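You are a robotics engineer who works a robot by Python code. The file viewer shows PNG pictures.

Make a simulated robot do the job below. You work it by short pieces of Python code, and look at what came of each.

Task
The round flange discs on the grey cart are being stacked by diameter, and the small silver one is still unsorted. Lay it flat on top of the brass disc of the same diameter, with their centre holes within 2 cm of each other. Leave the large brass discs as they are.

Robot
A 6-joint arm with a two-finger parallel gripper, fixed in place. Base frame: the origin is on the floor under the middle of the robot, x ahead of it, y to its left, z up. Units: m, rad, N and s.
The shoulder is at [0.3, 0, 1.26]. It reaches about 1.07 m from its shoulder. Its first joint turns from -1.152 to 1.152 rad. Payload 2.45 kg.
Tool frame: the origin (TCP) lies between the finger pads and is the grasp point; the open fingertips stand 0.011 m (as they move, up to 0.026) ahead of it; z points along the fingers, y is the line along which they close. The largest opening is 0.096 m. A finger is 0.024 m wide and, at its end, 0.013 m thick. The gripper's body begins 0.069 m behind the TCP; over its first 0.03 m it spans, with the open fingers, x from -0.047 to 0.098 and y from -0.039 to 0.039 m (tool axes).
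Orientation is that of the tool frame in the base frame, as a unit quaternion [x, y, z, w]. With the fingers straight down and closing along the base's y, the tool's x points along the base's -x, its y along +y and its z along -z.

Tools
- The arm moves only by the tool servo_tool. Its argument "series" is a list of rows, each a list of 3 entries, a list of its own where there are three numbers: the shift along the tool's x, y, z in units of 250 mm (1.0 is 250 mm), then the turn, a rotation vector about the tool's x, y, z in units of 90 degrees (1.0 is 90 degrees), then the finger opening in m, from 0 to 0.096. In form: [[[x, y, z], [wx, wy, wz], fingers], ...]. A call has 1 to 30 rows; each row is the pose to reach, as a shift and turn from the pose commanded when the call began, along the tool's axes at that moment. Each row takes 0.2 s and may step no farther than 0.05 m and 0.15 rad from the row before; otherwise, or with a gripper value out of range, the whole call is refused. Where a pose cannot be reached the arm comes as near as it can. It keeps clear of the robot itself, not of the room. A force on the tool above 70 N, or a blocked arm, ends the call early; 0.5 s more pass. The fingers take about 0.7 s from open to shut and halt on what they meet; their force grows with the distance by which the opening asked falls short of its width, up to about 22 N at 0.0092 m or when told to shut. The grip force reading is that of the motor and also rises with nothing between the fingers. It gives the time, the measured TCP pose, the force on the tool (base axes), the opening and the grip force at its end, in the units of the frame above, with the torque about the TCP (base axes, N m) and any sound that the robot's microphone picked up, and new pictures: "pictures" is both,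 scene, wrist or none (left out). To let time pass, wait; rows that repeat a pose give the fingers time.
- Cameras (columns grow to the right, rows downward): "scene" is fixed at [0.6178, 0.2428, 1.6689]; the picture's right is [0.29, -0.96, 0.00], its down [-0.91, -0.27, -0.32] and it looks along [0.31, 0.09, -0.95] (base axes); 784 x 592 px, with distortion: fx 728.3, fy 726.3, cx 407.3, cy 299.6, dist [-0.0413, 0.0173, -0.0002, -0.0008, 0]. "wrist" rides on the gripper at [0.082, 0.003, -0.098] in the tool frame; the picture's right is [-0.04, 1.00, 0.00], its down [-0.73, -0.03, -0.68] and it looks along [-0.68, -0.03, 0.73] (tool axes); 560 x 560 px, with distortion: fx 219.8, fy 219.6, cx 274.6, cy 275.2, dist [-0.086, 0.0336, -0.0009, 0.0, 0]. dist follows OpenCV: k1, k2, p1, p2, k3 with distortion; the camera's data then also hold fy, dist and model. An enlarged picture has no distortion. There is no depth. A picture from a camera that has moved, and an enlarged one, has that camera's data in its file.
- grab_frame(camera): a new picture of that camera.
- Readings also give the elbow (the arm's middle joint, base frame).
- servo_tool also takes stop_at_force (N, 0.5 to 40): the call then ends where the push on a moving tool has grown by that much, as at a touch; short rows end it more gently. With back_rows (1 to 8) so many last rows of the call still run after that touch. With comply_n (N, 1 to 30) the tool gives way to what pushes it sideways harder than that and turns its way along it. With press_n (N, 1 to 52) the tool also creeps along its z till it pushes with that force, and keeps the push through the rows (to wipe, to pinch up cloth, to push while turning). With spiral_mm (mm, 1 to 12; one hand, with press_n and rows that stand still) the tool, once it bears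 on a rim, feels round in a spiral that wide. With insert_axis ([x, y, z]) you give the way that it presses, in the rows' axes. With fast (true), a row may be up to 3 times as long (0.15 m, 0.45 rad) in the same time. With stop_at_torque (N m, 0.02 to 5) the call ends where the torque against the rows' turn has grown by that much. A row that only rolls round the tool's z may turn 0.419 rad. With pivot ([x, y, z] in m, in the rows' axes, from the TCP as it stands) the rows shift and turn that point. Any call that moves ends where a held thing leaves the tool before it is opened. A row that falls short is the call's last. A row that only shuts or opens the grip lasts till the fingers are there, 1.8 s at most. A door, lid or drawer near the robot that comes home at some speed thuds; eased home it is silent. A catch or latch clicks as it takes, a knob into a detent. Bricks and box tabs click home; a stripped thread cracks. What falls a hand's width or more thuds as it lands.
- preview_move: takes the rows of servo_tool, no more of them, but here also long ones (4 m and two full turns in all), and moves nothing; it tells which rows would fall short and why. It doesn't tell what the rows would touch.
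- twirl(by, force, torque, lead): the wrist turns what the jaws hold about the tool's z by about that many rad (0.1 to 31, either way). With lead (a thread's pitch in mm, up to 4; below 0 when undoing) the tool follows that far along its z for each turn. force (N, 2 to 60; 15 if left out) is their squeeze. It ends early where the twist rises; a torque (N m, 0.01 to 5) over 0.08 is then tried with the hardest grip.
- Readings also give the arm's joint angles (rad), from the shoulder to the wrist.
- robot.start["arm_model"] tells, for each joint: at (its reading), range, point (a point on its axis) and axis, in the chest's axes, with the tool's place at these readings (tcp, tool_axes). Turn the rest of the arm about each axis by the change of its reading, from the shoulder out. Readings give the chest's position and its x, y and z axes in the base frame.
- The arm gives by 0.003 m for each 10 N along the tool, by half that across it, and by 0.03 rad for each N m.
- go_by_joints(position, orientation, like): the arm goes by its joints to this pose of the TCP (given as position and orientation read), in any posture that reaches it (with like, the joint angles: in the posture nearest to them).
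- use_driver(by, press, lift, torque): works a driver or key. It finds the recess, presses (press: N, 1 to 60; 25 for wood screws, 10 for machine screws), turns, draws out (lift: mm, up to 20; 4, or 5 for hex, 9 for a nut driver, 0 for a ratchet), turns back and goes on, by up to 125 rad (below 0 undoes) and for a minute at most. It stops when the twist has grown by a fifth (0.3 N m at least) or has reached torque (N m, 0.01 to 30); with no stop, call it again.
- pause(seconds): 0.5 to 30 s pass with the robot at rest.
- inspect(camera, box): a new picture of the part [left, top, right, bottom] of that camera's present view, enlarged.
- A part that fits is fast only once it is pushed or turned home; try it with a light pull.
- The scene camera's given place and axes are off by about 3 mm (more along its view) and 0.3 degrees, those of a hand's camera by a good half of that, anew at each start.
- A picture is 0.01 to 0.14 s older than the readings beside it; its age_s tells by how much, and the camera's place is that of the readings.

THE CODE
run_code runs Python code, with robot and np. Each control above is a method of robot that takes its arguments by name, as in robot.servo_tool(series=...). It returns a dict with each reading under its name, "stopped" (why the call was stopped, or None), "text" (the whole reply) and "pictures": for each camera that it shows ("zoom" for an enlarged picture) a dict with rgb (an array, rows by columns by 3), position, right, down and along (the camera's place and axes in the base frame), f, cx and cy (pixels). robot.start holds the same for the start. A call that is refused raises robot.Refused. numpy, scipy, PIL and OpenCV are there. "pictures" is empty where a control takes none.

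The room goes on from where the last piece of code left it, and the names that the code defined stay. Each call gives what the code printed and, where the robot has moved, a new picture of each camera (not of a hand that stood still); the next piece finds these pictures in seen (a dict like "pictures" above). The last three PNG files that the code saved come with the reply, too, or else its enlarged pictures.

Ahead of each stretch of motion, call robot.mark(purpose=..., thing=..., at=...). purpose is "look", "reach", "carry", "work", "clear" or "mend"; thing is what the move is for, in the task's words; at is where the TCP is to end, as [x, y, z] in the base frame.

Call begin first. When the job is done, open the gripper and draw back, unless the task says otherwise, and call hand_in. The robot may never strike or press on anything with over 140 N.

Request:
begin()

```text
The code runs in /workdir/runs/start0.
clock: 0.0
position: [1.024, 0.0009, 0.8836]
orientation: [0.0, 1.0, 0.0, -0.001]
force: [-0.2, -0.6, 1.0]
moment: [0.0, 0.0, -0.01]
opening: 0.0959
grip_force: 0.1
joint angles: [0.0, 0.796, 0.0, 1.213, 0.0, -2.007, 0.0]
elbow: [0.6463, -0.0005, 0.9816]
chest position: [0.3026, -0.0005, 1.2587]
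chest axes: [[1.0, 0.0, -0.0021], [0.0, 1.0, -0.0001], [0.0021, 0.0001, 1.0]]
at 0 s; pictures: scene, wrist
```

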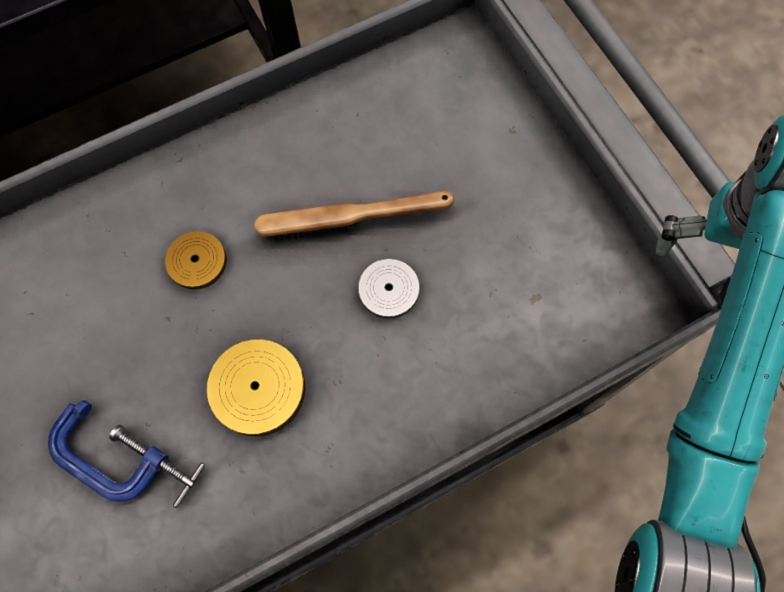

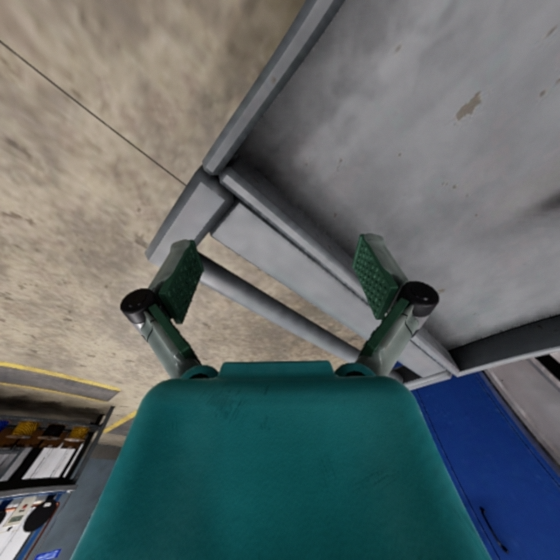

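```python
print({k:v for k,v in robot.start.items() if k not in('pictures',)})
for c,p in robot.start['pictures'].items():
    print(c,{k:v for k,v in p.items() if k!='rgb'})
z1=robot.inspect(camera='scene',box=[340,240,440,340])
z2=robot.inspect(camera='scene',box=[145,210,245,310])
z3=robot.inspect(camera='scene',box=[190,320,320,450])
print({k:v for k,v in z1['pictures']['zoom'].items() if k!='rgb'}, z1['pictures']['zoom']['rgb'].shape)
```

```text
{'stopped': None, 'text': 'clock: 0.0\nposition: [1.024, 0.0009, 0.8836]\norientation: [0.0, 1.0, 0.0, -0.001]\nforce: [-0.2, -0.6, 1.0]\nmoment: [0.0, 0.0, -0.01]\nopening: 0.0959\ngrip_force: 0.1\njoint angles: [0.0, 0.796, 0.0, 1.213, 0.0, -2.007, 0.0]\nelbow: [0.6463, -0.0005, 0.9816]\nchest position: [0.3026, -0.0005, 1.2587]\nchest axes: [[1.0, 0.0, -0.0021], [0.0, 1.0, -0.0001], [0.0021, 0.0001, 1.0]]', 'clock': 0.0, 'position': [1.024, 0.0009, 0.8836], 'orientation': [0.0, 1.0, 0.0, -0.001], 'force': [-0.2, -0.6, 1.0], 'moment': [0.0, 0.0, -0.01], 'opening': 0.0959, 'grip_force': 0.1, 'joint angles': [0.0, 0.796, 0.0, 1.213, 0.0, -2.007, 0.0], 'elbow': [0.6463, -0.0005, 0.9816], 'chest position': [0.3026, -0.0005, 1.2587], 'chest axes': [[1.0, 0.0, -0.0021], [0.0, 1.0, -0.0001], [0.0021, 0.0001, 1.0]], 'arm_model': {'at': [0.00017, 0.79535, 0.0, 1.21265, -0.00017, -2.00695, 0.0], 'range': [[-1.11701, 1.11701], [-1.46608, 2.16421], [0.0, 0.0], [0.03491, 2.56563], [-2.86234, 2.86234], [-2.00713, 2.00713], [-3.00197, 3.00197]], 'point': [[-0.0028, -0.0002, 0.101], [-0.0026, -0.0001, 0.001], [0.093, -0.0001, -0.0923], [0.3447, -0.0001, -0.2806], [0.4765, -0.0002, -0.264], [0.7194, -0.0002, -0.1499], [0.7197, -0.0002, -0.2199]], 'axis': [[0.0021, 0.0001, -1.0], [-0.0001, -1.0, -0.0001], [0.0, 0.0, 0.0], [-0.0001, -1.0,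 -0.0001], [0.9051, -0.0001, 0.4253], [-0.0001, -1.0, 0.0], [0.0031, 0.0, -1.0]], 'slides': [False, False, False, False, False, False, False], 'tcp': [0.7201, -0.0002, -0.3715], 'tool_axes': [[-1.0, 0.0001, -0.0031], [0.0001, 1.0, 0.0], [0.0031, 0.0, -1.0]]}}
scene {'position': array([0.6178, 0.2428, 1.6689]), 'right': array([ 0.2863, -0.9581,  0.    ]), 'down': array([-0.9067, -0.271 , -0.3233]), 'along': array([ 0.3097,  0.0926, -0.9463]), 'f': 728.3, 'cx': 407.3, 'cy': 299.6, 'fy': 726.3, 'dist': array([-0.0413,  0.0173, -0.0002, -0.0008,  0.    ]), 'model': 'radial', 'age_s': 0.052}
wrist {'position': array([0.9424, 0.003 , 0.9828]), 'right': array([ 4.130e-02,  9.992e-01, -5.000e-04]), 'down': array([ 0.7344, -0.03  ,  0.678 ]), 'along': array([ 0.6775, -0.0284, -0.735 ]), 'f': 219.8, 'cx': 274.6, 'cy': 275.2, 'fy': 219.6, 'dist': array([-0.086 ,  0.0336, -0.0009,  0.    ,  0.    ]), 'model': 'radial', 'age_s': 0.039}
{'position': array([0.6178, 0.2428, 1.6689]), 'right': array([ 0.2863, -0.9581,  0.    ]), 'down': array([-0.9067, -0.271 , -0.3233]), 'along': array([ 0.3097,  0.0926, -0.9463]), 'f': 4291.0, 'cx': 493.8, 'cy': 352.1, 'age_s': 0.052} (591, 784, 3)
at 0 s; pictures: 002_zoom.png, 003_zoom.png, 004_zoom.png
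```

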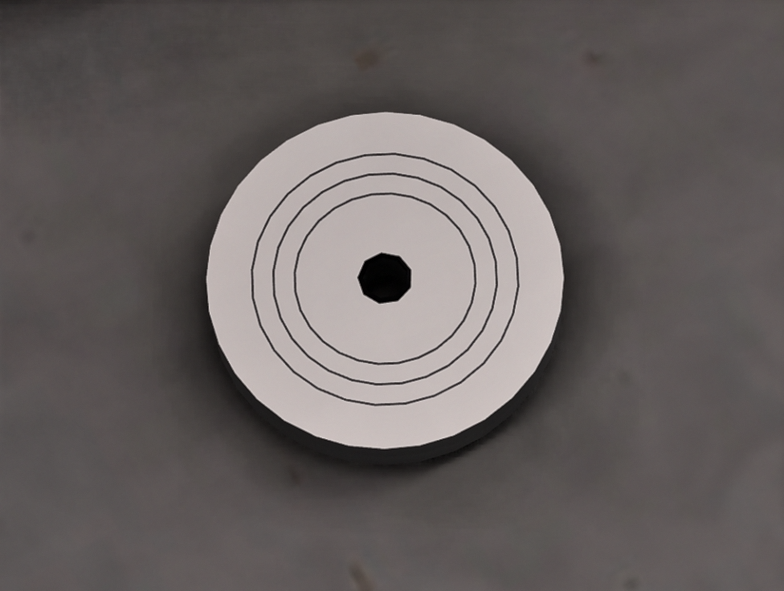

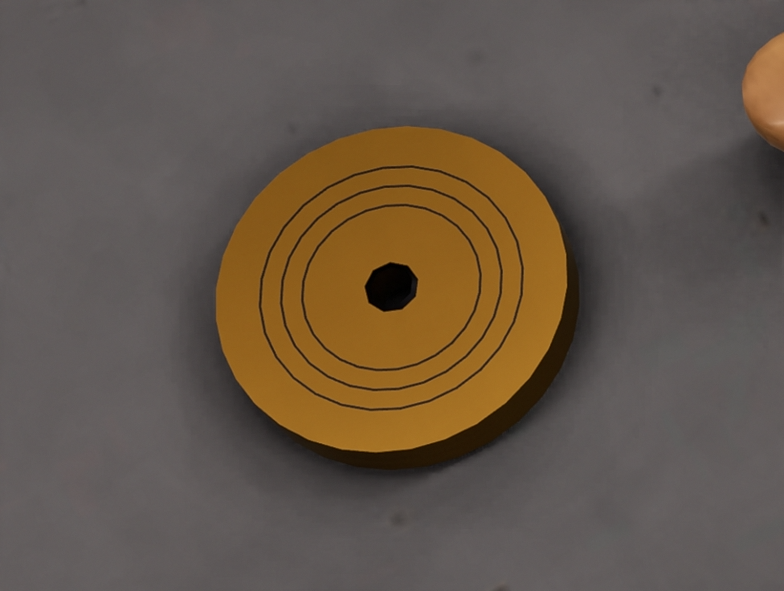

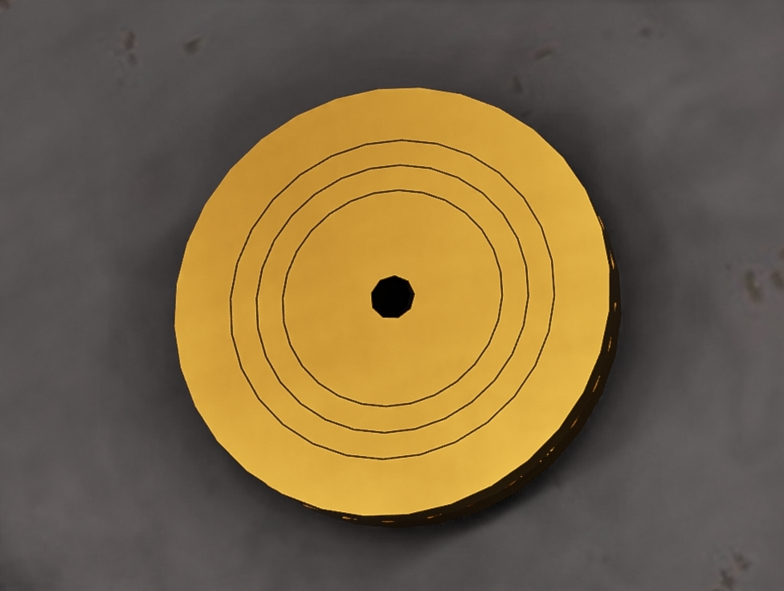

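```python
import cv2
from PIL import Image
def ray(p,u,v):
    if 'dist' in p:
        K=np.array([[p['f'],0,p['cx']],[0,p.get('fy',p['f']),p['cy']],[0,0,1]])
        x,y=cv2.undistortPointsIter(np.array([[[u,v]]],float),K,np.array(p['dist']),None,None,(3,100,1e-9))[0,0]
    else:
        x=(u-p['cx'])/p['f'];y=(v-p['cy'])/p.get('fy',p['f'])
    d=np.array(p['along'])+x*np.array(p['right'])+y*np.array(p['down'])
    return np.array(p['position']),d/np.linalg.norm(d)
def tri(rs):
    A=sum(np.eye(3)-np.outer(d,d) for o,d in rs);b=sum((np.eye(3)-np.outer(d,d))@o for o,d in rs)
    X=np.linalg.solve(A,b)
    return X,[np.linalg.norm(np.cross(X-o,d)) for o,d in rs]
def onz(p,u,v,z):
    o,d=ray(p,u,v);return o+d*(z-o[2])/d[2]
S=robot.start['pictures']['scene'];W=robot.start['pictures']['wrist']
print(tri([ray(S,535,298),ray(W,469,105)]))
a=robot.inspect(camera='scene',box=[485,248,585,348])['pictures']['zoom']
b=robot.inspect(camera='wrist',box=[420,55,520,155])['pictures']['zoom']
c=robot.inspect(camera='scene',box=[620,200,760,350])['pictures']['zoom']
```

```text
(array([0.96556285, 0.16936597, 0.75369688]), [np.float64(0.0025534719664560704), np.float64(0.0025534719664559225)])
at 0 s; pictures: 005_zoom.png, 006_zoom.png, 007_zoom.png
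```

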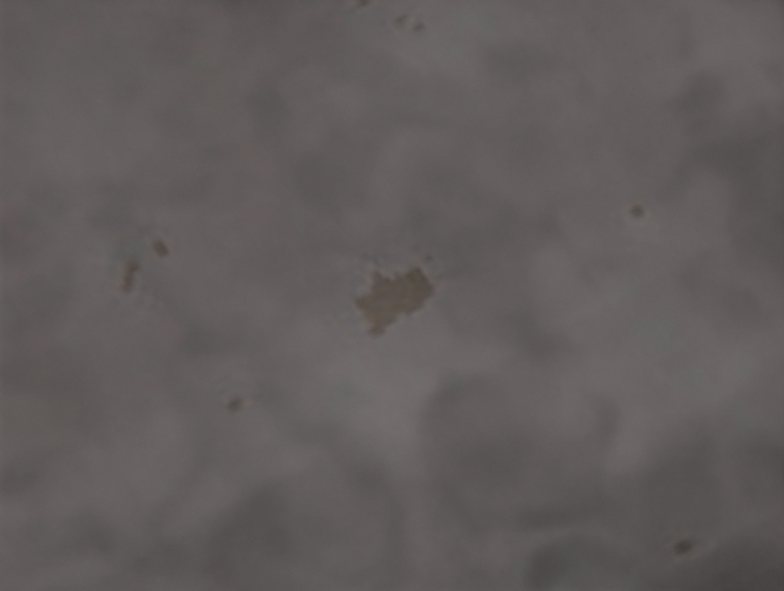

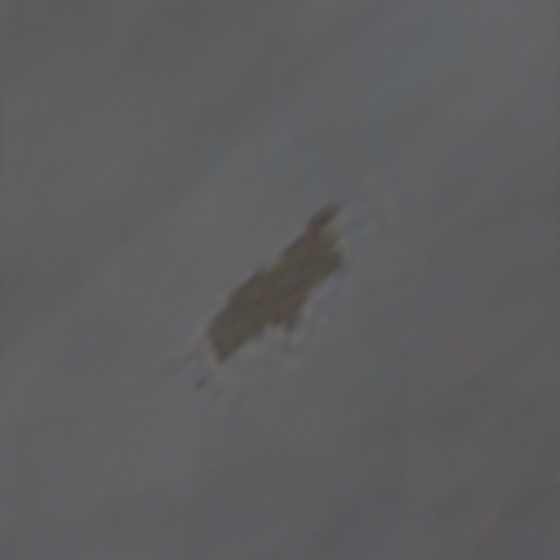

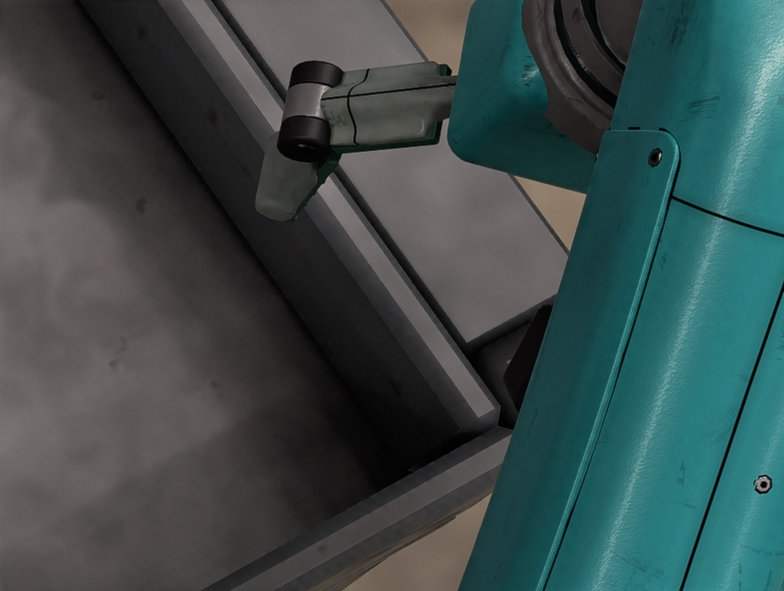

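```python
print('chip',tri([ray(a,394,298),ray(b,277,290)]))
print('tip',tri([ray(a,375,333),ray(b,335,207)]))
print('rim corner',tri([ray(c,487,412),ray(W,226,178)]))
Z1=z1['pictures']['zoom'];Z2=z2['pictures']['zoom'];Z3=z3['pictures']['zoom']
for zt in (0.76,0.77,0.78):
    print(zt)
    for Z,cc,l,r in((Z1,(385,278),(207,278),(564,278)),(Z2,(391,287),(216,300),(567,277)),(Z3,(393,297),(175,310),(610,285))):
        print(onz(Z,*cc,zt),np.linalg.norm(onz(Z,*l,zt)-onz(Z,*r,zt)))
def proj(p,X):
    v=np.array(X)-p['position'];x=v@p['right']/(v@p['along']);y=v@p['down']/(v@p['along'])
    if 'dist' in p:
        k1,k2,p1,p2,k3=p['dist'];r2=x*x+y*y;s=1+k1*r2+k2*r2*r2+k3*r2**3
        x,y=x*s+2*p1*x*y+p2*(r2+2*x*x),y*s+p1*(r2+2*y*y)+2*p2*x*y
    return np.array([p['cx']+p['f']*x,p['cy']+p.get('fy',p['f'])*y])
P=onz(Z1,385,449,0.77)
for h in(0.005,.01,.012,.015):print(h,proj(Z1,P-[0,0,h]))
P=onz(Z2,490,413,0.77)
for h in(0.005,.01,.012,.015):print(h,proj(Z2,P-[0,0,h]))
for i,Z in enumerate((Z1,Z2)):
    im=(255*(Z['rgb']/255.)**0.45).astype(np.uint8)[250:520,180:620]
    Image.fromarray(im).resize((1320,810),Image.BICUBIC).save(f'g{i}.png')
```

```text
chip (array([0.96608479, 0.16908759, 0.75410368]), [np.float64(0.0014978191608457055), np.float64(0.0014978191608451283)])
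tip (array([0.95647737, 0.17130863, 0.75504039]), [np.float64(0.0014248773637639772), np.float64(0.0014248773637635676)])
rim corner (array([ 0.98195651, -0.0267097 ,  0.85816645]), [np.float64(0.0012553238706023966), np.float64(0.0012553238706023285)])
0.76
[0.92513953 0.36026097 0.76      ] 0.08038039639242933
[0.88946208 0.62324625 0.76      ] 0.08011017717476872
[0.74904228 0.48387457 0.76      ] 0.12195868592839564
0.77
[0.92175808 0.35896863 0.77      ] 0.0794960263143962
[0.88647316 0.61906047 0.77      ] 0.07922878013246734
[0.74759831 0.48122219 0.77      ] 0.1206168585994442
0.78
[0.91837664 0.35767629 0.78      ] 0.07861165623636306
[0.88348425 0.61487468 0.78      ] 0.07834738309016596
[0.74615434 0.47856981 0.78      ] 0.11927503127049273
0.005 [385.32837748 456.00824711]
0.01 [385.86744477 462.77740624]
0.012 [386.08157443 465.46626863]
0.015 [386.40118059 469.47961722]
0.005 [495.49517821 420.83227891]
0.01 [501.09604384 428.49661093]
0.012 [503.32109373 431.5414119 ]
0.015 [506.642439   436.08640452]
at 0 s; pictures: g0.png, g1.png
```

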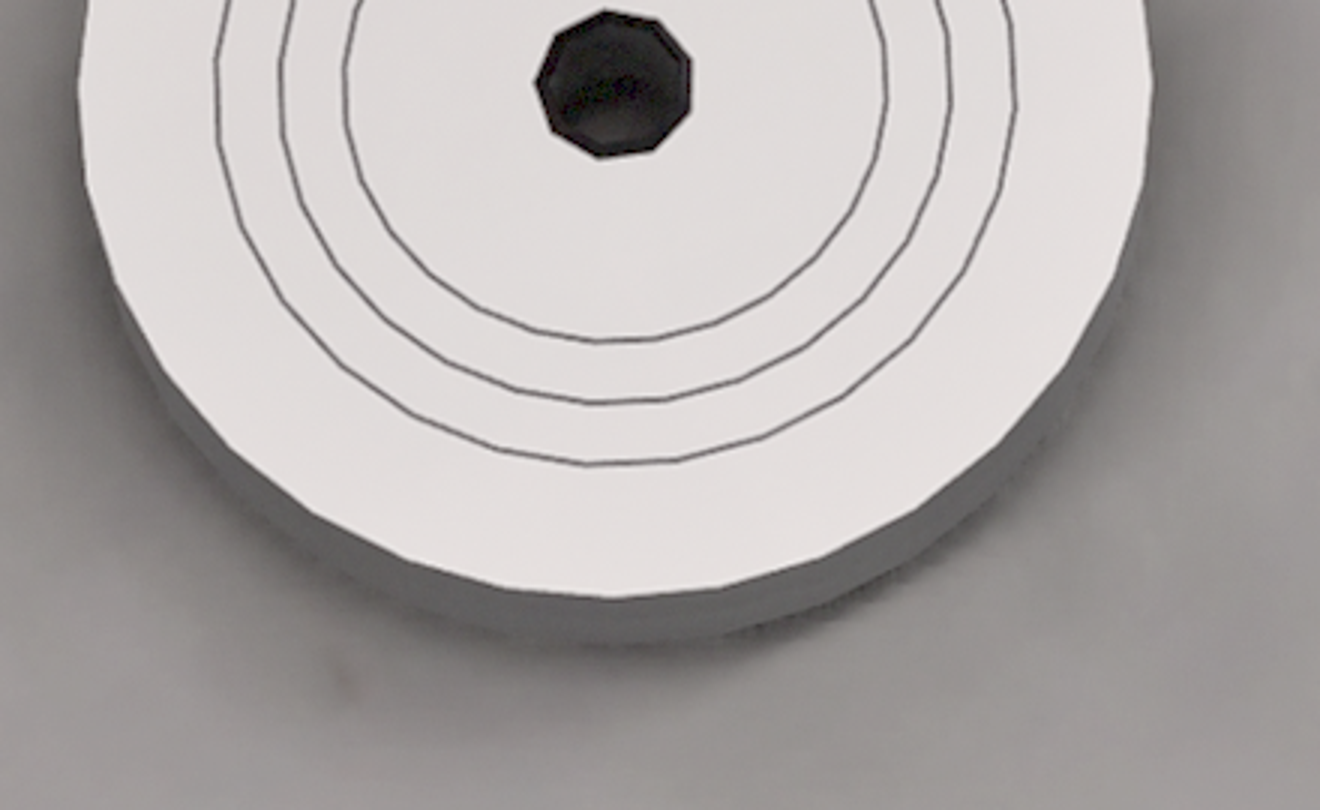

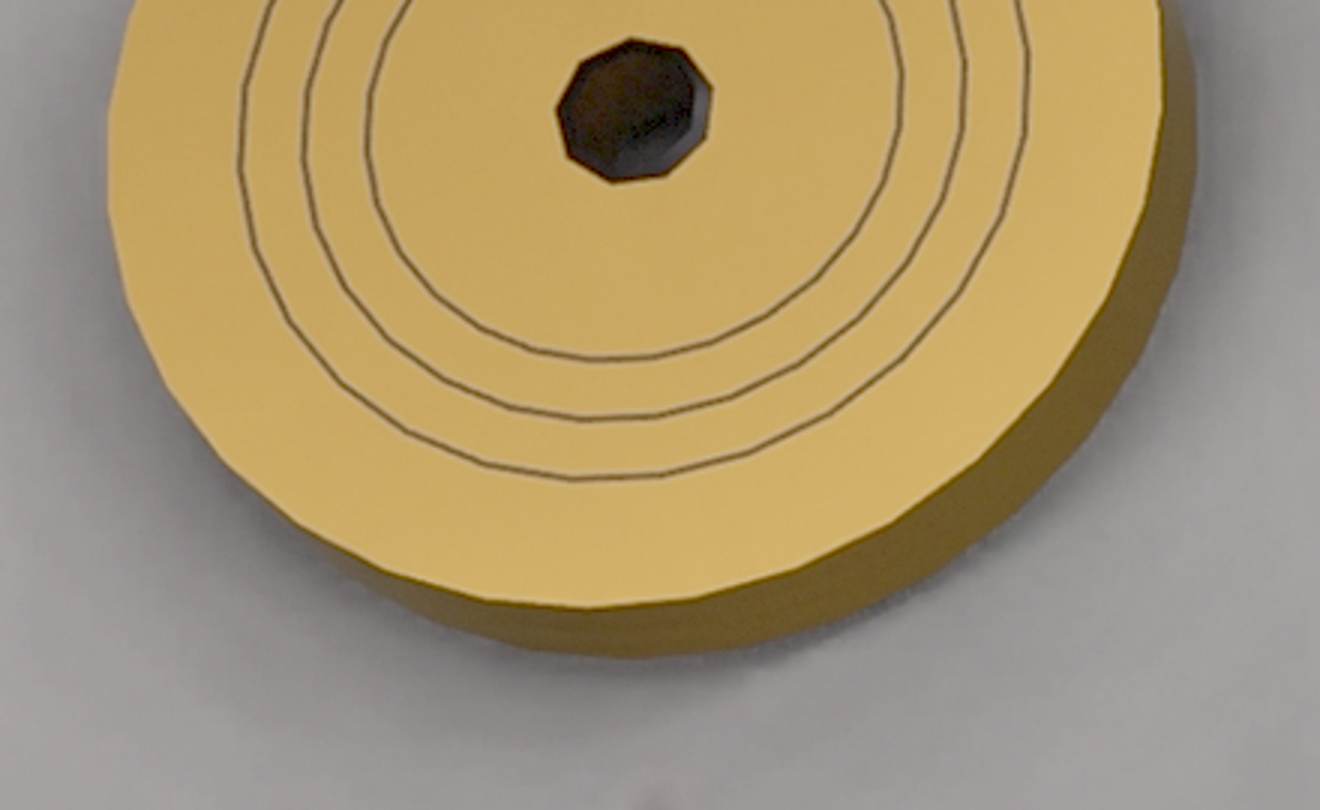

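```python
d=robot.inspect(camera='wrist',box=[140,130,280,270])['pictures']['zoom']
e=robot.inspect(camera='scene',box=[670,260,750,340])['pictures']['zoom']
f=robot.inspect(camera='scene',box=[560,300,784,592])['pictures']['zoom']
```

```text
at 0 s; pictures: 008_zoom.png, 009_zoom.png, 010_zoom.png
```

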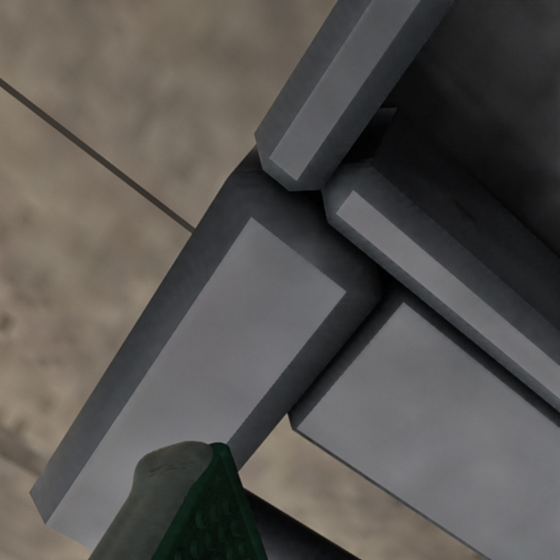

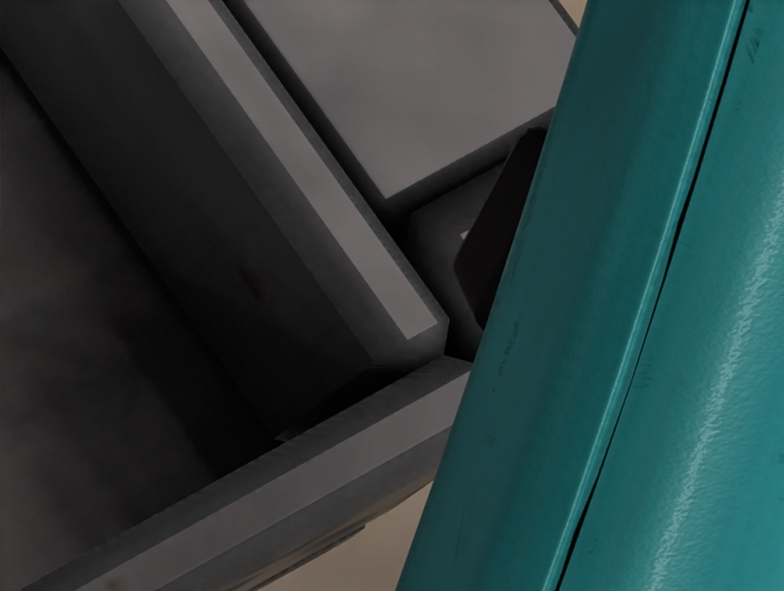

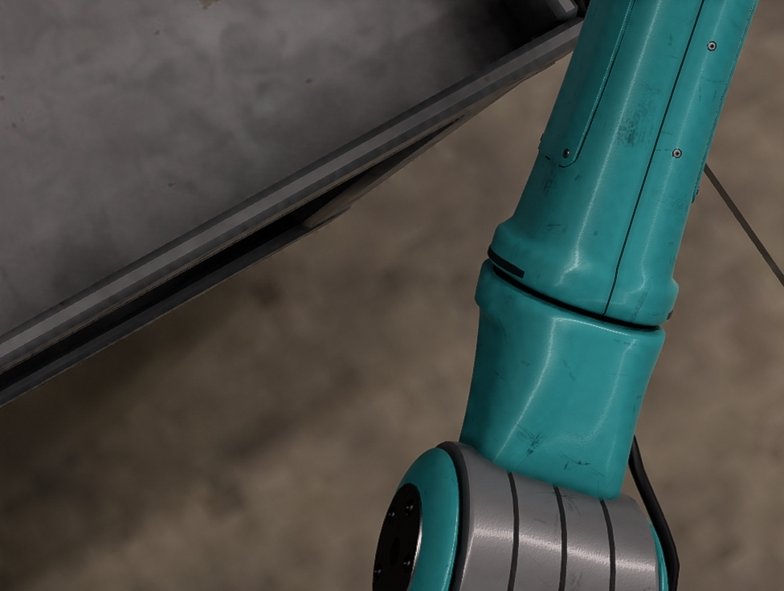

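```python
print(tri([ray(e,407,339),ray(d,353,191)]))
print(tri([ray(e,437,322),ray(d,336,213)]))
print(tri([ray(e,386,198),ray(d,403,303)]))
print('floor corner',tri([ray(e,277,439),ray(d,397,108)]))
from scipy.spatial.transform import Rotation as Rot, Slerp
from scipy.optimize import least_squares
M=robot.start['arm_model'];CP=np.array(robot.start['chest position']);CA=np.array(robot.start['chest axes']).T
def fk(q):
    R=np.eye(3);t=np.zeros(3);pts=[]
    for i in range(7):
        p=np.array(M['point'][i]);ax=np.array(M['axis'][i]);pts.append(CP+CA@(R@p+t))
        if np.linalg.norm(ax)<.5: continue
        Ri=Rot.from_rotvec(ax/np.linalg.norm(ax)*(q[i]-M['at'][i])).as_matrix()
        t=t+R@(p-Ri@p);R=R@Ri
    return CP+CA@(R@np.array(M['tcp'])+t),CA@R@np.array(M['tool_axes']).T,np.array(pts)
idx=[0,1,3,4,5,6]
def ik(P,R,q0):
    lo=np.array(M['range'])[idx,0];hi=np.array(M['range'])[idx,1]
    def F(x):
        q=np.zeros(7);q[idx]=x;p,r,_=fk(q)
        return np.r_[p-P,0.3*Rot.from_matrix(r@R.T).as_rotvec()]
    s=least_squares(F,np.clip(np.array(q0)[idx],lo+1e-4,hi-1e-4),bounds=(lo,hi))
    q=np.zeros(7);q[idx]=s.x;return q,np.linalg.norm(s.fun)
R0=np.diag([-1.,1,-1])
def ori(psi,th): return (Rot.from_euler('z',psi,degrees=True)*Rot.from_euler('y',-th,degrees=True)).as_matrix()@R0
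print(ori(0,20)[:,2])
q0=robot.start['joint angles']
print(fk(q0)[0],fk(q0)[2])
# forearm radius
_,_,pts=fk(q0);ax=(pts[5]-pts[4]);ax/=np.linalg.norm(ax)
for uv in [(476,298),(665,338),(460,438),(632,440),(514,215),(683,240),(588,2),(752,20)]:
    o,dd=ray(f,*uv);n=np.cross(ax,dd);n/=np.linalg.norm(n)
    X,_=tri([(o,dd),(pts[4],ax)])
    print(uv,round((o-pts[4])@n,4),round((X-pts[4])@ax,3))
```

```text
(array([ 0.98352355, -0.02783262,  0.84864871]), [np.float64(0.0008979758296027999), np.float64(0.0008979758296030376)])
(array([ 0.98331631, -0.02865316,  0.85864461]), [np.float64(0.0009278877780778792), np.float64(0.0009278877780778125)])
(array([ 1.00545782, -0.02246223,  0.84590858]), [np.float64(0.0019412809865398662), np.float64(0.0019412809865402816)])
floor corner (array([ 0.98665808, -0.02952816,  0.78631668]), [np.float64(0.0010683402534985187), np.float64(0.0010683402534985833)])
[ 0.34202014  0.         -0.93969262]
[ 1.02218370e+00 -5.80256400e-04  8.86288466e-01] [[ 3.00012100e-01 -6.89900000e-04  1.35970590e+00]
 [ 3.00002085e-01 -5.99901701e-04  1.25970547e+00]
 [ 3.95466910e-01 -5.93008779e-04  1.16626674e+00]
 [ 6.46894165e-01 -5.69108474e-04  9.77601560e-01]
 [ 7.78712651e-01 -6.45037715e-04  9.94056617e-01]
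 [ 1.02173854e+00 -5.92296294e-04  1.10788961e+00]
 [ 1.02195804e+00 -5.88473965e-04  1.03788916e+00]]
(476, 298) 0.0354 -0.013
(665, 338) -0.0442 -0.0
(460, 438) 0.0232 -0.079
(632, 440) -0.0449 -0.049
(514, 215) 0.0309 0.03
(683, 240) -0.0384 0.044
(588, 2) 0.029 0.134
(752, 20) -0.0362 0.145
at 0 s; pictures: none, as the robot has not moved
```

```python
zf=0.753
A=onz(e,277,439,zf);B=onz(e,3,55,zf);u=(B-A)/np.linalg.norm(B-A);n=np.array([-u[1],u[0],0])
o,dd=ray(e,374,366);print('wall top inner',o+dd*((A-o)@n)/(dd@n))
zr=0.845
r1=onz(f,575,32,zr);r2=onz(f,5,348,zr);print(r1,r2)
def segd(a0,a1,b0,b1):
    t=np.linspace(0,1,60)[:,None];P=a0+(a1-a0)*t;u=(b1-b0)/np.linalg.norm(b1-b0)
    return np.linalg.norm(np.cross(P-b0,u),axis=1).min()
def clear(q):
    _,_,p=fk(q);ax=(p[5]-p[4])/np.linalg.norm(p[5]-p[4])
    return round(segd(p[4]-0.1*ax,p[5],r1,r2)-0.042,3),round(segd(p[3],p[3]+1e-6,r1,r2)-0.07,3)
Ps=np.array([0.9235,0.3596,0.772]);Pb=np.array([0.888,0.621,0.784])
for th in(15,18,20,24):
    for psi in (0,20,30,46,70,90):
        q,er=ik(Ps,ori(psi,th),q0);q2,er2=ik(Pb,ori(psi,th),q0)
        print(th,psi,'S',q.round(2),round(er,4),clear(q),'B',q2.round(2),round(er2,4))
print('brush',[onz(S,*uv,zf+0.03).round(3) for uv in[(255,227),(262,237),(300,231),(355,222),(400,213),(453,199)]])
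```

```text
wall top inner [ 0.99955339 -0.04101873  0.79672579]
[ 0.97331245 -0.03667482  0.845     ] [0.6987837  0.23860126 0.845     ]
15 0 S [-0.57  0.59  0.    1.27 -0.14 -1.64  0.54] 0.0 (np.float64(0.033), np.float64(0.119)) B [-0.86  1.17  0.    0.2  -0.21 -1.18  0.92] 0.0119
15 20 S [-0.54  0.57  0.    1.31 -0.05 -1.62  0.18] 0.0 (np.float64(0.033), np.float64(0.125)) B [-0.84  1.16  0.    0.2  -0.14 -1.13  0.54] 0.002
15 30 S [-0.52  0.57  0.    1.31 -0.   -1.61  0.  ] 0.0 (np.float64(0.033), np.float64(0.126)) B [-0.83  1.11  0.    0.31 -0.09 -1.17  0.33] 0.0
15 46 S [-0.5   0.57  0.    1.3   0.08 -1.62 -0.29] 0.0 (np.float64(0.034), np.float64(0.127)) B [-0.81  1.07  0.    0.39 -0.   -1.2   0.01] 0.0
15 70 S [-0.47  0.6   0.    1.25  0.18 -1.66 -0.72] 0.0 (np.float64(0.037), np.float64(0.123)) B [-0.78  1.16  0.    0.2   0.12 -1.12 -0.48] 0.0008
15 90 S [-0.45  0.64  0.    1.17  0.24 -1.7  -1.07] 0.0 (np.float64(0.041), np.float64(0.117)) B [-0.77  1.17  0.    0.2   0.2  -1.17 -0.87] 0.01
18 0 S [-0.58  0.56  0.    1.31 -0.17 -1.6   0.55] 0.0 (np.float64(0.03), np.float64(0.124)) B [-0.87  1.16  0.    0.2  -0.26 -1.15  0.95] 0.0071
18 20 S [-0.54  0.54  0.    1.34 -0.06 -1.58  0.18] 0.0 (np.float64(0.031), np.float64(0.132)) B [-0.85  1.05  0.    0.43 -0.16 -1.21  0.54] 0.0
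18 30 S [-0.52  0.54  0.    1.35 -0.   -1.57  0.  ] 0.0 (np.float64(0.031), np.float64(0.134)) B [-0.84  1.01  0.    0.51 -0.1  -1.22  0.34] 0.0
18 46 S [-0.5   0.55  0.    1.34  0.09 -1.58 -0.29] 0.0 (np.float64(0.032), np.float64(0.134)) B [-0.81  0.99  0.    0.55 -0.   -1.22  0.01] 0.0
18 70 S [-0.46  0.58  0.    1.28  0.22 -1.63 -0.73] 0.0 (np.float64(0.035), np.float64(0.128)) B [-0.78  1.03  0.    0.46  0.14 -1.21 -0.47] 0.0
18 90 S [-0.44  0.63  0.    1.19  0.29 -1.68 -1.08] 0.0 (np.float64(0.039), np.float64(0.12)) B [-0.76  1.16  0.    0.2   0.25 -1.14 -0.89] 0.0048
20 0 S [-0.58  0.55  0.    1.33 -0.19 -1.58  0.55] 0.0 (np.float64(0.028), np.float64(0.128)) B [-0.88  1.16  0.    0.2  -0.29 -1.14  0.98] 0.004
20 20 S [-0.54  0.52  0.    1.37 -0.07 -1.55  0.19] 0.0 (np.float64(0.029), np.float64(0.137)) B [-0.86  1.    0.    0.52 -0.18 -1.22  0.54] 0.0
20 30 S [-0.52  0.52  0.    1.37 -0.   -1.54  0.  ] 0.0 (np.float64(0.03), np.float64(0.139)) B [-0.84  0.97  0.    0.59 -0.11 -1.22  0.34] 0.0
20 46 S [-0.49  0.53  0.    1.36  0.1  -1.56 -0.3 ] 0.0 (np.float64(0.031), np.float64(0.139)) B [-0.81  0.95  0.    0.63 -0.   -1.22  0.01] 0.0
20 70 S [-0.45  0.57  0.    1.29  0.24 -1.61 -0.73] 0.0 (np.float64(0.034), np.float64(0.132)) B [-0.77  0.99  0.    0.55  0.16 -1.22 -0.48] 0.0
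20 90 S [-0.43  0.62  0.    1.2   0.32 -1.67 -1.09] 0.0 (np.float64(0.038), np.float64(0.123)) B [-0.75  1.16  0.    0.2   0.28 -1.12 -0.92] 0.0015
24 0 S [-0.59  0.52  0.    1.37 -0.23 -1.53  0.56] 0.0 (np.float64(0.025), np.float64(0.136)) B [-0.9   1.08  0.    0.33 -0.35 -1.17  0.99] 0.0
24 20 S [-0.55  0.49  0.    1.41 -0.08 -1.49  0.19] 0.0 (np.float64(0.026), np.float64(0.147)) B [-0.87  0.93  0.    0.64 -0.22 -1.21  0.56] 0.0
24 30 S [-0.52  0.48  0.    1.42 -0.   -1.48  0.  ] 0.0 (np.float64(0.027), np.float64(0.15)) B [-0.85  0.9   0.    0.71 -0.14 -1.21  0.35] 0.0
24 46 S [-0.48  0.49  0.    1.4   0.13 -1.5  -0.3 ] 0.0 (np.float64(0.029), np.float64(0.149)) B [-0.81  0.88  0.    0.74 -0.01 -1.2   0.01] 0.0
24 70 S [-0.44  0.54  0.    1.33  0.29 -1.56 -0.74] 0.0 (np.float64(0.031), np.float64(0.14)) B [-0.77  0.92  0.    0.67  0.19 -1.21 -0.49] 0.0
24 90 S [-0.41  0.6   0.    1.22  0.38 -1.64 -1.1 ] 0.0 (np.float64(0.035), np.float64(0.128)) B [-0.73  1.04  0.    0.43  0.33 -1.19 -0.92] 0.0
brush [array([0.948, 0.553, 0.783]), array([0.937, 0.539, 0.783]), array([0.959, 0.494, 0.783]), array([0.993, 0.428, 0.783]), array([1.023, 0.374, 0.783]), array([1.063, 0.312, 0.783])]
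at 0 s; pictures: none, as the robot has not moved
```

```python
cmdP=np.array(robot.start['position']);cmdR=Rot.from_quat(robot.start['orientation']).as_matrix()
def rows_of(poses):
    return [[list(map(float,cmdR.T@(P-cmdP)/0.25)),list(map(float,Rot.from_matrix(cmdR.T@R).as_rotvec()/(np.pi/2))),float(g)] for P,R,g in poses]
def bez(pts,R1,g,n):
    pts=np.array([cmdP]+list(pts));sl=Slerp([0,1],Rot.from_matrix([cmdR,R1]))
    from math import comb
    tt=np.linspace(0,1,400);k=len(pts)-1
    C=sum(comb(k,i)*((1-tt)**(k-i)*tt**i)[:,None]*pts[i] for i in range(k+1))
    L=np.r_[0,np.cumsum(np.linalg.norm(np.diff(C,axis=0),axis=1))];L/=L[-1]
    out=[]
    for i in range(1,n+1):
        t=i/n;s=t*t*(3-2*t)
        out.append((np.array([np.interp(s,L,C[:,j]) for j in range(3)]),sl(s).as_matrix(),g))
    return out
def run(poses,**kw):
    global cmdP,cmdR
    r=robot.servo_tool(series=rows_of(poses),**kw)
    if r['stopped']: cmdP=np.array(r['position']);cmdR=Rot.from_quat(r['orientation']).as_matrix()
    else: cmdP,cmdR=poses[-1][0].copy(),poses[-1][1].copy()
    print(r['text']);return r
Rg=ori(30,18)
pre=Ps-0.07*Rg[:,2]
poses=bez([[1.0,0.08,0.93],pre-0.09*Rg[:,2]+[0.02,-0.04,0],pre],Rg,0.096,15)
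pv=robot.preview_move(series=rows_of(poses));print(pv['text'])
print(np.array([p[0] for p in poses]).round(3))
```

```text
would fall short: row 2, 3, 4, 5, 6, 7, 8 (row 2: joint 5 at its end (1 is at the shoulder); short by 0.008 m and 0.017 rad; another posture of the arm reaches the last pose)
[[1.023 0.005 0.886]
 [1.019 0.017 0.892]
 [1.012 0.037 0.899]
 [1.002 0.062 0.905]
 [0.99  0.093 0.91 ]
 [0.977 0.127 0.912]
 [0.962 0.162 0.912]
 [0.948 0.199 0.909]
 [0.935 0.235 0.903]
 [0.923 0.268 0.894]
 [0.914 0.297 0.882]
 [0.908 0.321 0.868]
 [0.905 0.337 0.854]
 [0.905 0.346 0.843]
 [0.905 0.349 0.839]]
at 0 s; pictures: scene, wrist
```

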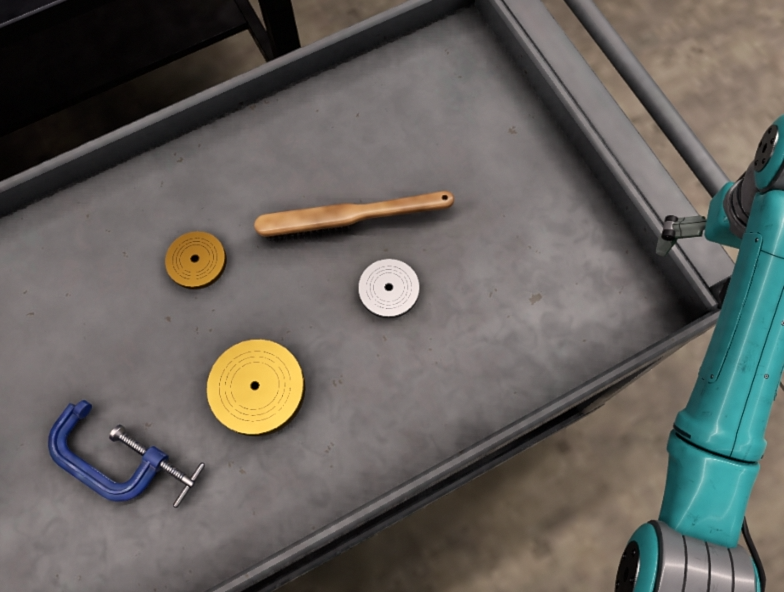

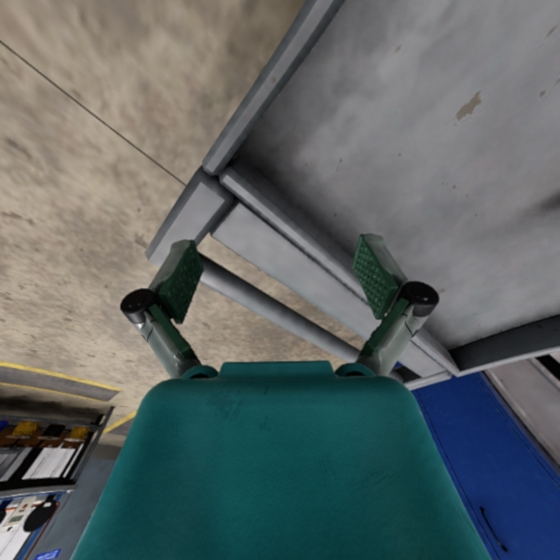

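```python
base=bez([[1.03,0.10,0.915],pre-0.07*Rg[:,2]+[0.04,-0.04,0],pre],Rg,0.096,15)
poses=[]
for i,(P,_,g) in enumerate(base):
    t=(i+1)/15;s=t*t*(3-2*t);t2=min(1,t*1.6);s2=t2*t2*(3-2*t2)
    poses.append((P,ori(30*s,18*s2),g))
q=q0
for P,R,g in poses:
    q,er=ik(P,R,q);print(P.round(3),q.round(2),round(er,4))
pv=robot.preview_move(series=rows_of(poses));print(pv['text'])
if 'would fall short: row' not in pv['text']:
    robot.mark(purpose='reach',thing='small silver disc',at=[float(x) for x in Ps])
    r=run(poses)
```

```text
[1.024 0.006 0.885] [-0.01  0.8   0.    1.21 -0.   -2.    0.  ] 0.0
[1.024 0.019 0.889] [-0.03  0.78  0.    1.24 -0.   -1.99  0.  ] 0.0
[1.022 0.04  0.893] [-0.06  0.76  0.    1.29 -0.   -1.98  0.  ] 0.0
[1.017 0.067 0.897] [-0.09  0.74  0.    1.35 -0.   -1.97  0.  ] 0.0
[1.009 0.098 0.9  ] [-0.14  0.7   0.    1.42 -0.   -1.95  0.  ] 0.0
[0.998 0.132 0.901] [-0.19  0.67  0.    1.48 -0.   -1.93  0.  ] 0.0
[0.985 0.167 0.9  ] [-0.24  0.64  0.    1.53 -0.   -1.9   0.  ] 0.0
[0.97  0.203 0.897] [-0.3   0.61  0.    1.57 -0.   -1.88  0.01] 0.0
[0.956 0.237 0.891] [-0.35  0.59  0.    1.59 -0.   -1.86  0.01] 0.0
[0.941 0.269 0.884] [-0.4   0.58  0.    1.59 -0.   -1.85  0.01] 0.0
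[0.928 0.297 0.874] [-0.44  0.56  0.    1.58 -0.   -1.83  0.01] 0.0
[0.918 0.32  0.863] [-0.48  0.55  0.    1.56 -0.   -1.81  0.01] 0.0
[0.91  0.336 0.851] [-0.51  0.55  0.    1.55 -0.   -1.78  0.01] 0.0
[0.906 0.346 0.842] [-0.52  0.54  0.    1.53 -0.   -1.76  0.  ] 0.0
[0.905 0.349 0.839] [-0.52  0.54  0.    1.53 -0.   -1.75  0.  ] 0.0
every row is in reach
clock: 4.0
position: [0.9043, 0.3487, 0.8399]
orientation: [-0.255, 0.954, 0.04, 0.153]
force: [0.1, -0.1, 0.3]
moment: [-0.02, -0.02, 0.02]
opening: 0.0959
grip_force: 0.1
joint angles: [-0.524, 0.531, 0.0, 1.548, -0.002, -1.759, 0.0]
elbow: [0.5293, 0.1301, 0.8969]
joints allow a turn about the tool's z of: [2.967, -2.967]
chest position: [0.302, 0.0011, 1.26]
chest axes: [[1.0, 0.0001, -0.0019], [-0.0001, 1.0, -0.0006], [0.0019, 0.0006, 1.0]]
at 4 s; pictures: scene, wrist
```

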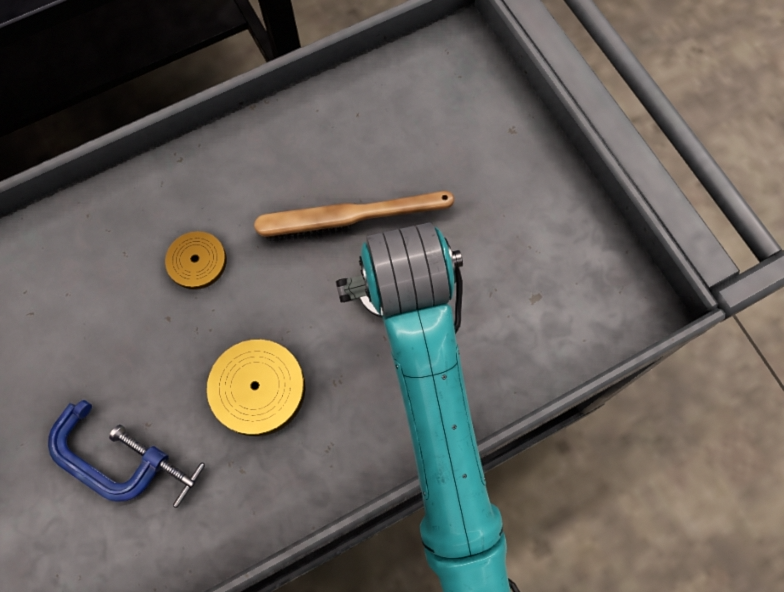

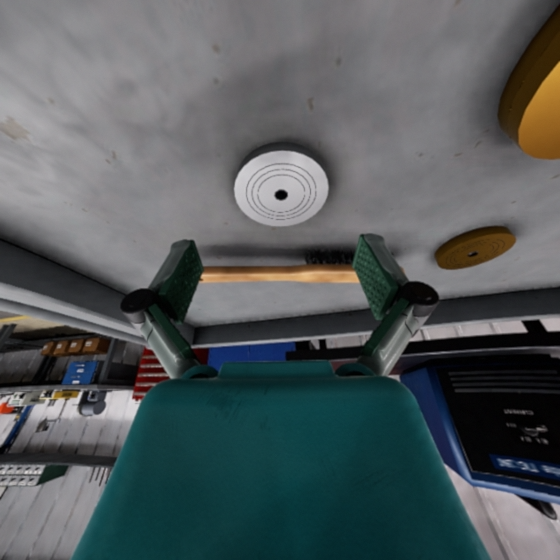

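```python
W1=seen['wrist']
w1=robot.inspect(camera='wrist',box=[221,125,341,245])['pictures']['zoom']
w2=robot.inspect(camera='wrist',box=[425,200,525,300])['pictures']['zoom']
w3=robot.inspect(camera='wrist',box=[110,110,450,450])['pictures']['zoom']
print(tri([ray(Z1,385,278),ray(W1,281,194.5)]))
print(tri([ray(Z2,391,287),ray(W1,473,254)]))
print(tri([ray(a,394,298),ray(b,277,290),ray(W1,13,129)]))
```

```text
(array([0.92705443, 0.36375271, 0.74911951]), [np.float64(0.002714375035127743), np.float64(0.0027143750351278483)])
(array([0.88690518, 0.62422818, 0.75771717]), [np.float64(0.0031254954571895196), np.float64(0.0031254954571897516)])
(array([0.96661749, 0.17135785, 0.74661501]), [np.float64(0.0042822642508988954), np.float64(0.002283612705983556), np.float64(0.0032657318868417953)])
at 4 s; pictures: 016_zoom.png, 017_zoom.png, 018_zoom.png
```

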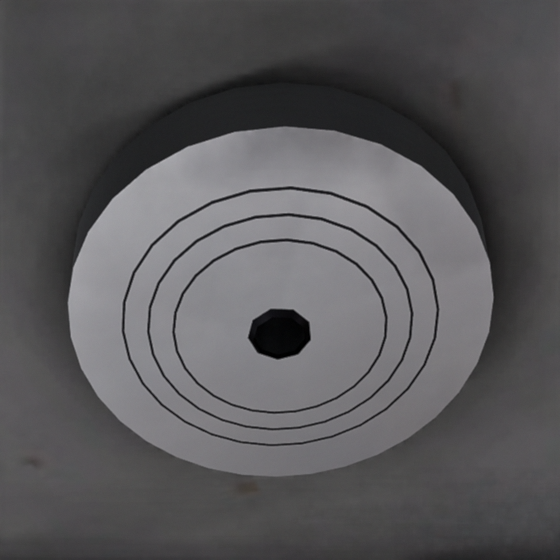

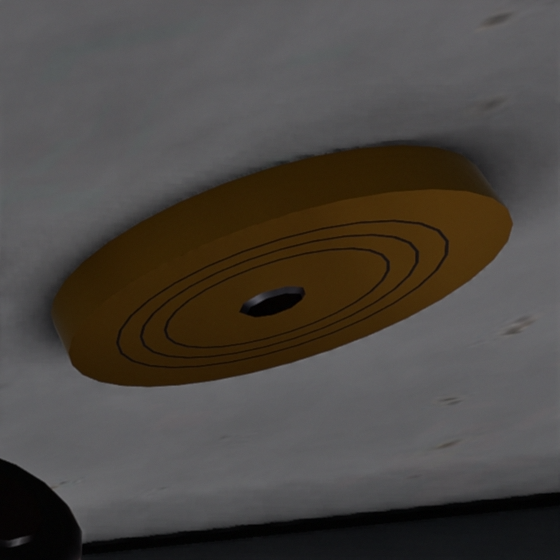

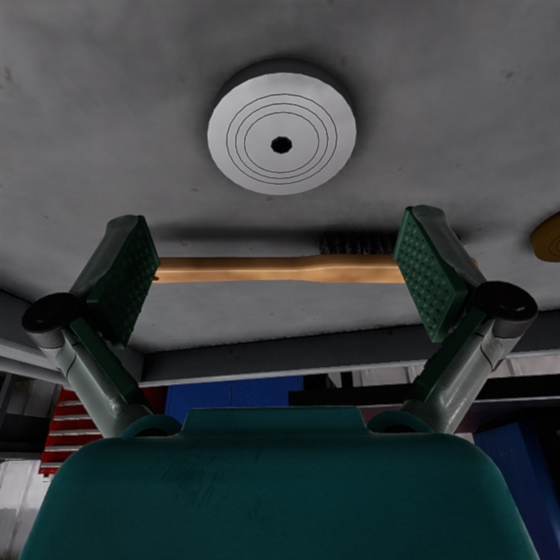

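```python
def contour(im,th):
    g=cv2.GaussianBlur(im.astype(np.float32).mean(2),(0,0),0.8)
    cs,_=cv2.findContours((g>th).astype(np.uint8),cv2.RETR_EXTERNAL,cv2.CHAIN_APPROX_NONE)
    return max(cs,key=cv2.contourArea)[:,0,:]
from scipy.ndimage import map_coordinates
def ringfit(p,c0,z,r0,r1,mode):
    g=cv2.GaussianBlur(p['rgb'].astype(np.float32).mean(2),(0,0),0.8)
    c=np.array(c0[:2],float)
    for it in range(2):
        pts=[]
        for an in np.linspace(0,2*np.pi,90,endpoint=False):
            rr=np.linspace(r0,r1,120);X=np.c_[c[0]+rr*np.cos(an),c[1]+rr*np.sin(an),np.full(120,z)]
            uv=np.array([proj(p,x) for x in X]);v=map_coordinates(g,[uv[:,1],uv[:,0]],order=1)
            k=np.argmin(v) if mode=='line' else np.argmin(np.gradient(v))
            pts.append(X[k,:2])
        pts=np.array(pts)
        s=least_squares(lambda x:np.linalg.norm(pts-x[:2],axis=1)-x[2],[*c,(r0+r1)/2],loss='soft_l1',f_scale=2e-4)
        c=s.x[:2]
    return s.x.round(5),np.median(np.abs(s.fun)).round(5)
for z in(0.75,0.755,0.76):
    print(z,'scene',ringfit(Z1,onz(Z1,385,278,z),z,0.028,0.034,'line'),ringfit(Z1,onz(Z1,385,278,z),z,0.036,0.045,'edge'))
    print(z,'wrist',ringfit(w1,onz(w1,280,334,z),z,0.028,0.034,'line'),ringfit(w1,onz(w1,280,334,z),z,0.036,0.045,'edge'))
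print('chip wrist only',tri([ray(b,277,290),ray(W1,13,129)]))
P=onz(w1,285,127,0.754)
for h in(.01,.012,.014):print(h,proj(w1,P-[0,0,h]))
print(tri([ray(Z2,391,287),ray(w2,273,302)]))
# fingertips in the tool frame
Pm=np.array(r['position']);Rm=Rot.from_quat(r['orientation']).as_matrix()
for uv,y in[((143,216),-.048),((160,262),-.048),((125,346),-.048),((408,207),.048),((394,255),.048),((434,341),.048)]:
    o,dd=ray(w3,*uv);o=Rm.T@(o-Pm);dd=Rm.T@dd;print(uv,(o+dd*(y-o[1])/dd[1]).round(4))
```

```text
0.75 scene (array([0.92863, 0.36162, 0.03028]), np.float64(5e-05)) (array([0.92859, 0.36161, 0.04062]), np.float64(7e-05))
0.75 wrist (array([0.92498, 0.36575, 0.03108]), np.float64(5e-05)) (array([0.92492, 0.3657 , 0.04168]), np.float64(7e-05))
0.755 scene (array([0.92694, 0.36098, 0.03011]), np.float64(5e-05)) (array([0.9269 , 0.36097, 0.0404 ]), np.float64(7e-05))
0.755 wrist (array([0.92129, 0.36354, 0.03009]), np.float64(5e-05)) (array([0.92124, 0.36348, 0.04036]), np.float64(5e-05))
0.76 scene (array([0.92525, 0.36033, 0.02995]), np.float64(7e-05)) (array([0.92522, 0.36033, 0.04018]), np.float64(6e-05))
0.76 wrist (array([0.91761, 0.36132, 0.02911]), np.float64(5e-05)) (array([0.91756, 0.36127, 0.03904]), np.float64(5e-05))
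chip wrist only (array([0.96452872, 0.17344282, 0.74570475]), [np.float64(0.0011923821919664931), np.float64(0.0011923821919666165)])
0.01 [283.30579593  90.94201876]
0.012 [282.9870946   83.97911158]
0.014 [282.67222568  77.09993369]
(array([0.88689068, 0.62414482, 0.75791829]), [np.float64(0.003081615848558962), np.float64(0.0030816158485587864)])
(143, 216) [ 0.0141 -0.048   0.0073]
(160, 262) [-0.0093 -0.048   0.0083]
(125, 346) [-0.0066 -0.048  -0.0353]
(408, 207) [0.0152 0.048  0.006 ]
(394, 255) [-0.0079  0.048   0.0069]
(434, 341) [-0.0051  0.048  -0.037 ]
at 4 s; pictures: none, as the robot has not moved
```

```python
G=np.array([0.921,0.3633,0.7628])
robot.mark(purpose='reach',thing='small silver disc',at=[float(x) for x in G])
poses=bez([G-0.035*Rg[:,2],G],Rg,0.096,7)
r=run(poses,pictures='wrist')
w4=robot.inspect(camera='wrist',box=[160,140,400,380])['pictures']['zoom']
```

```text
clock: 5.8
position: [0.9218, 0.3627, 0.7636]
orientation: [-0.255, 0.954, 0.04, 0.153]
force: [-0.3, 0.2, -0.6]
moment: [0.0, -0.01, 0.0]
opening: 0.0959
grip_force: 0.0
joint angles: [-0.529, 0.525, 0.0, 1.353, -0.003, -1.559, 0.005]
elbow: [0.5218, 0.1306, 0.8946]
joints allow a turn about the tool's z of: [2.967, -2.967]
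chest position: [0.302, 0.0011, 1.26]
chest axes: [[1.0, 0.0, -0.0019], [0.0, 1.0, -0.0006], [0.0019, 0.0006, 1.0]]
at 6 s; pictures: scene, wrist, 020_zoom.png
```

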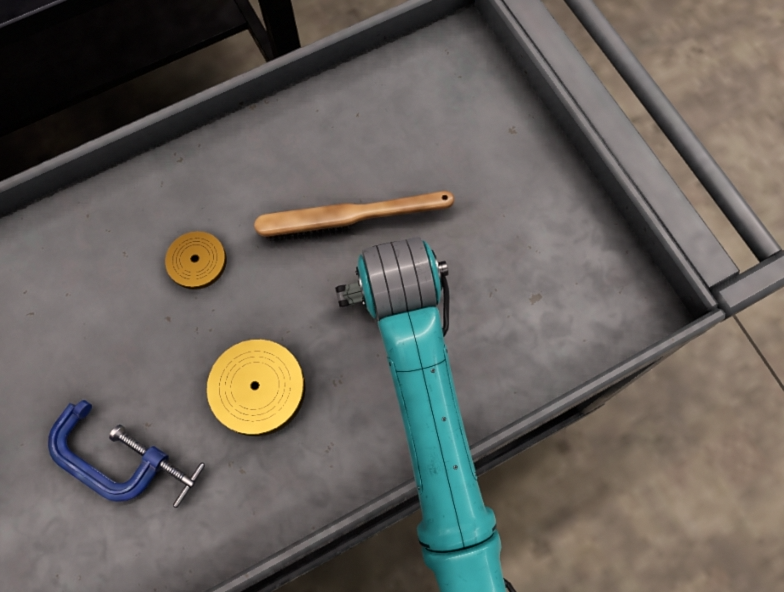

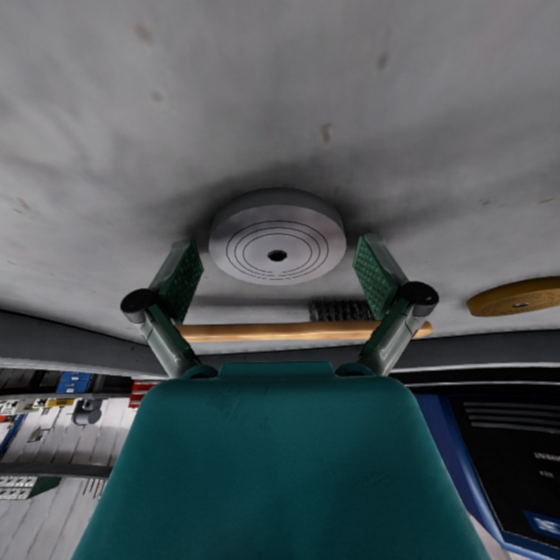

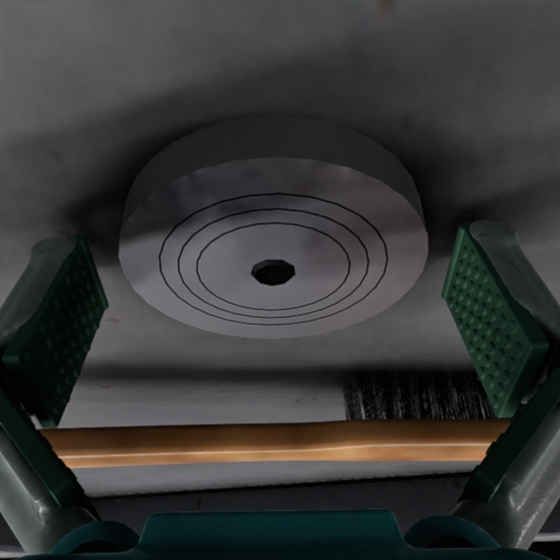

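```python
for z in(0.752,0.754,0.756):
    print(z,'wrist',ringfit(w4,onz(w4,273,272,z),z,0.0275,0.034,'line'))
print(tri([ray(w4,273,272.5),ray(w1,280,334)]))
Pm=np.array(r['position']);Rm=Rot.from_quat(r['orientation']).as_matrix()
for uv,y in[((86,238),-.048),((108,305),-.048),((462,225),.048),((442,294),.048)]:
    o,dd=ray(w4,*uv);o=Rm.T@(o-Pm);dd=Rm.T@dd;X=o+dd*(y-o[1])/dd[1];print(uv,X.round(4),(Pm+Rm@X).round(4))
print(Rm.T@(onz(w4,273,272.5,0.7555)-Pm))
```

```text
0.752 wrist (array([0.92686, 0.3672 , 0.03159]), np.float64(0.0001))
0.754 wrist (array([0.92428, 0.36576, 0.03078]), np.float64(6e-05))
0.756 wrist (array([0.92171, 0.36433, 0.02998]), np.float64(8e-05))
(array([0.91826695, 0.36212543, 0.7589242 ]), [np.float64(0.00024647237664665497), np.float64(0.00024647237664656525)])
(86, 238) [ 0.0113 -0.048   0.0124] [0.9398 0.3177 0.7483]
(108, 305) [-0.0119 -0.048   0.0117] [0.9587 0.3285 0.7563]
(462, 225) [0.0159 0.048  0.0051] [0.8861 0.3975 0.7537]
(442, 294) [-0.0069  0.048   0.0061] [0.9052 0.4085 0.7599]
[0.00086813 0.00144842 0.00823843]
at 6 s; pictures: none, as the robot has not moved
```

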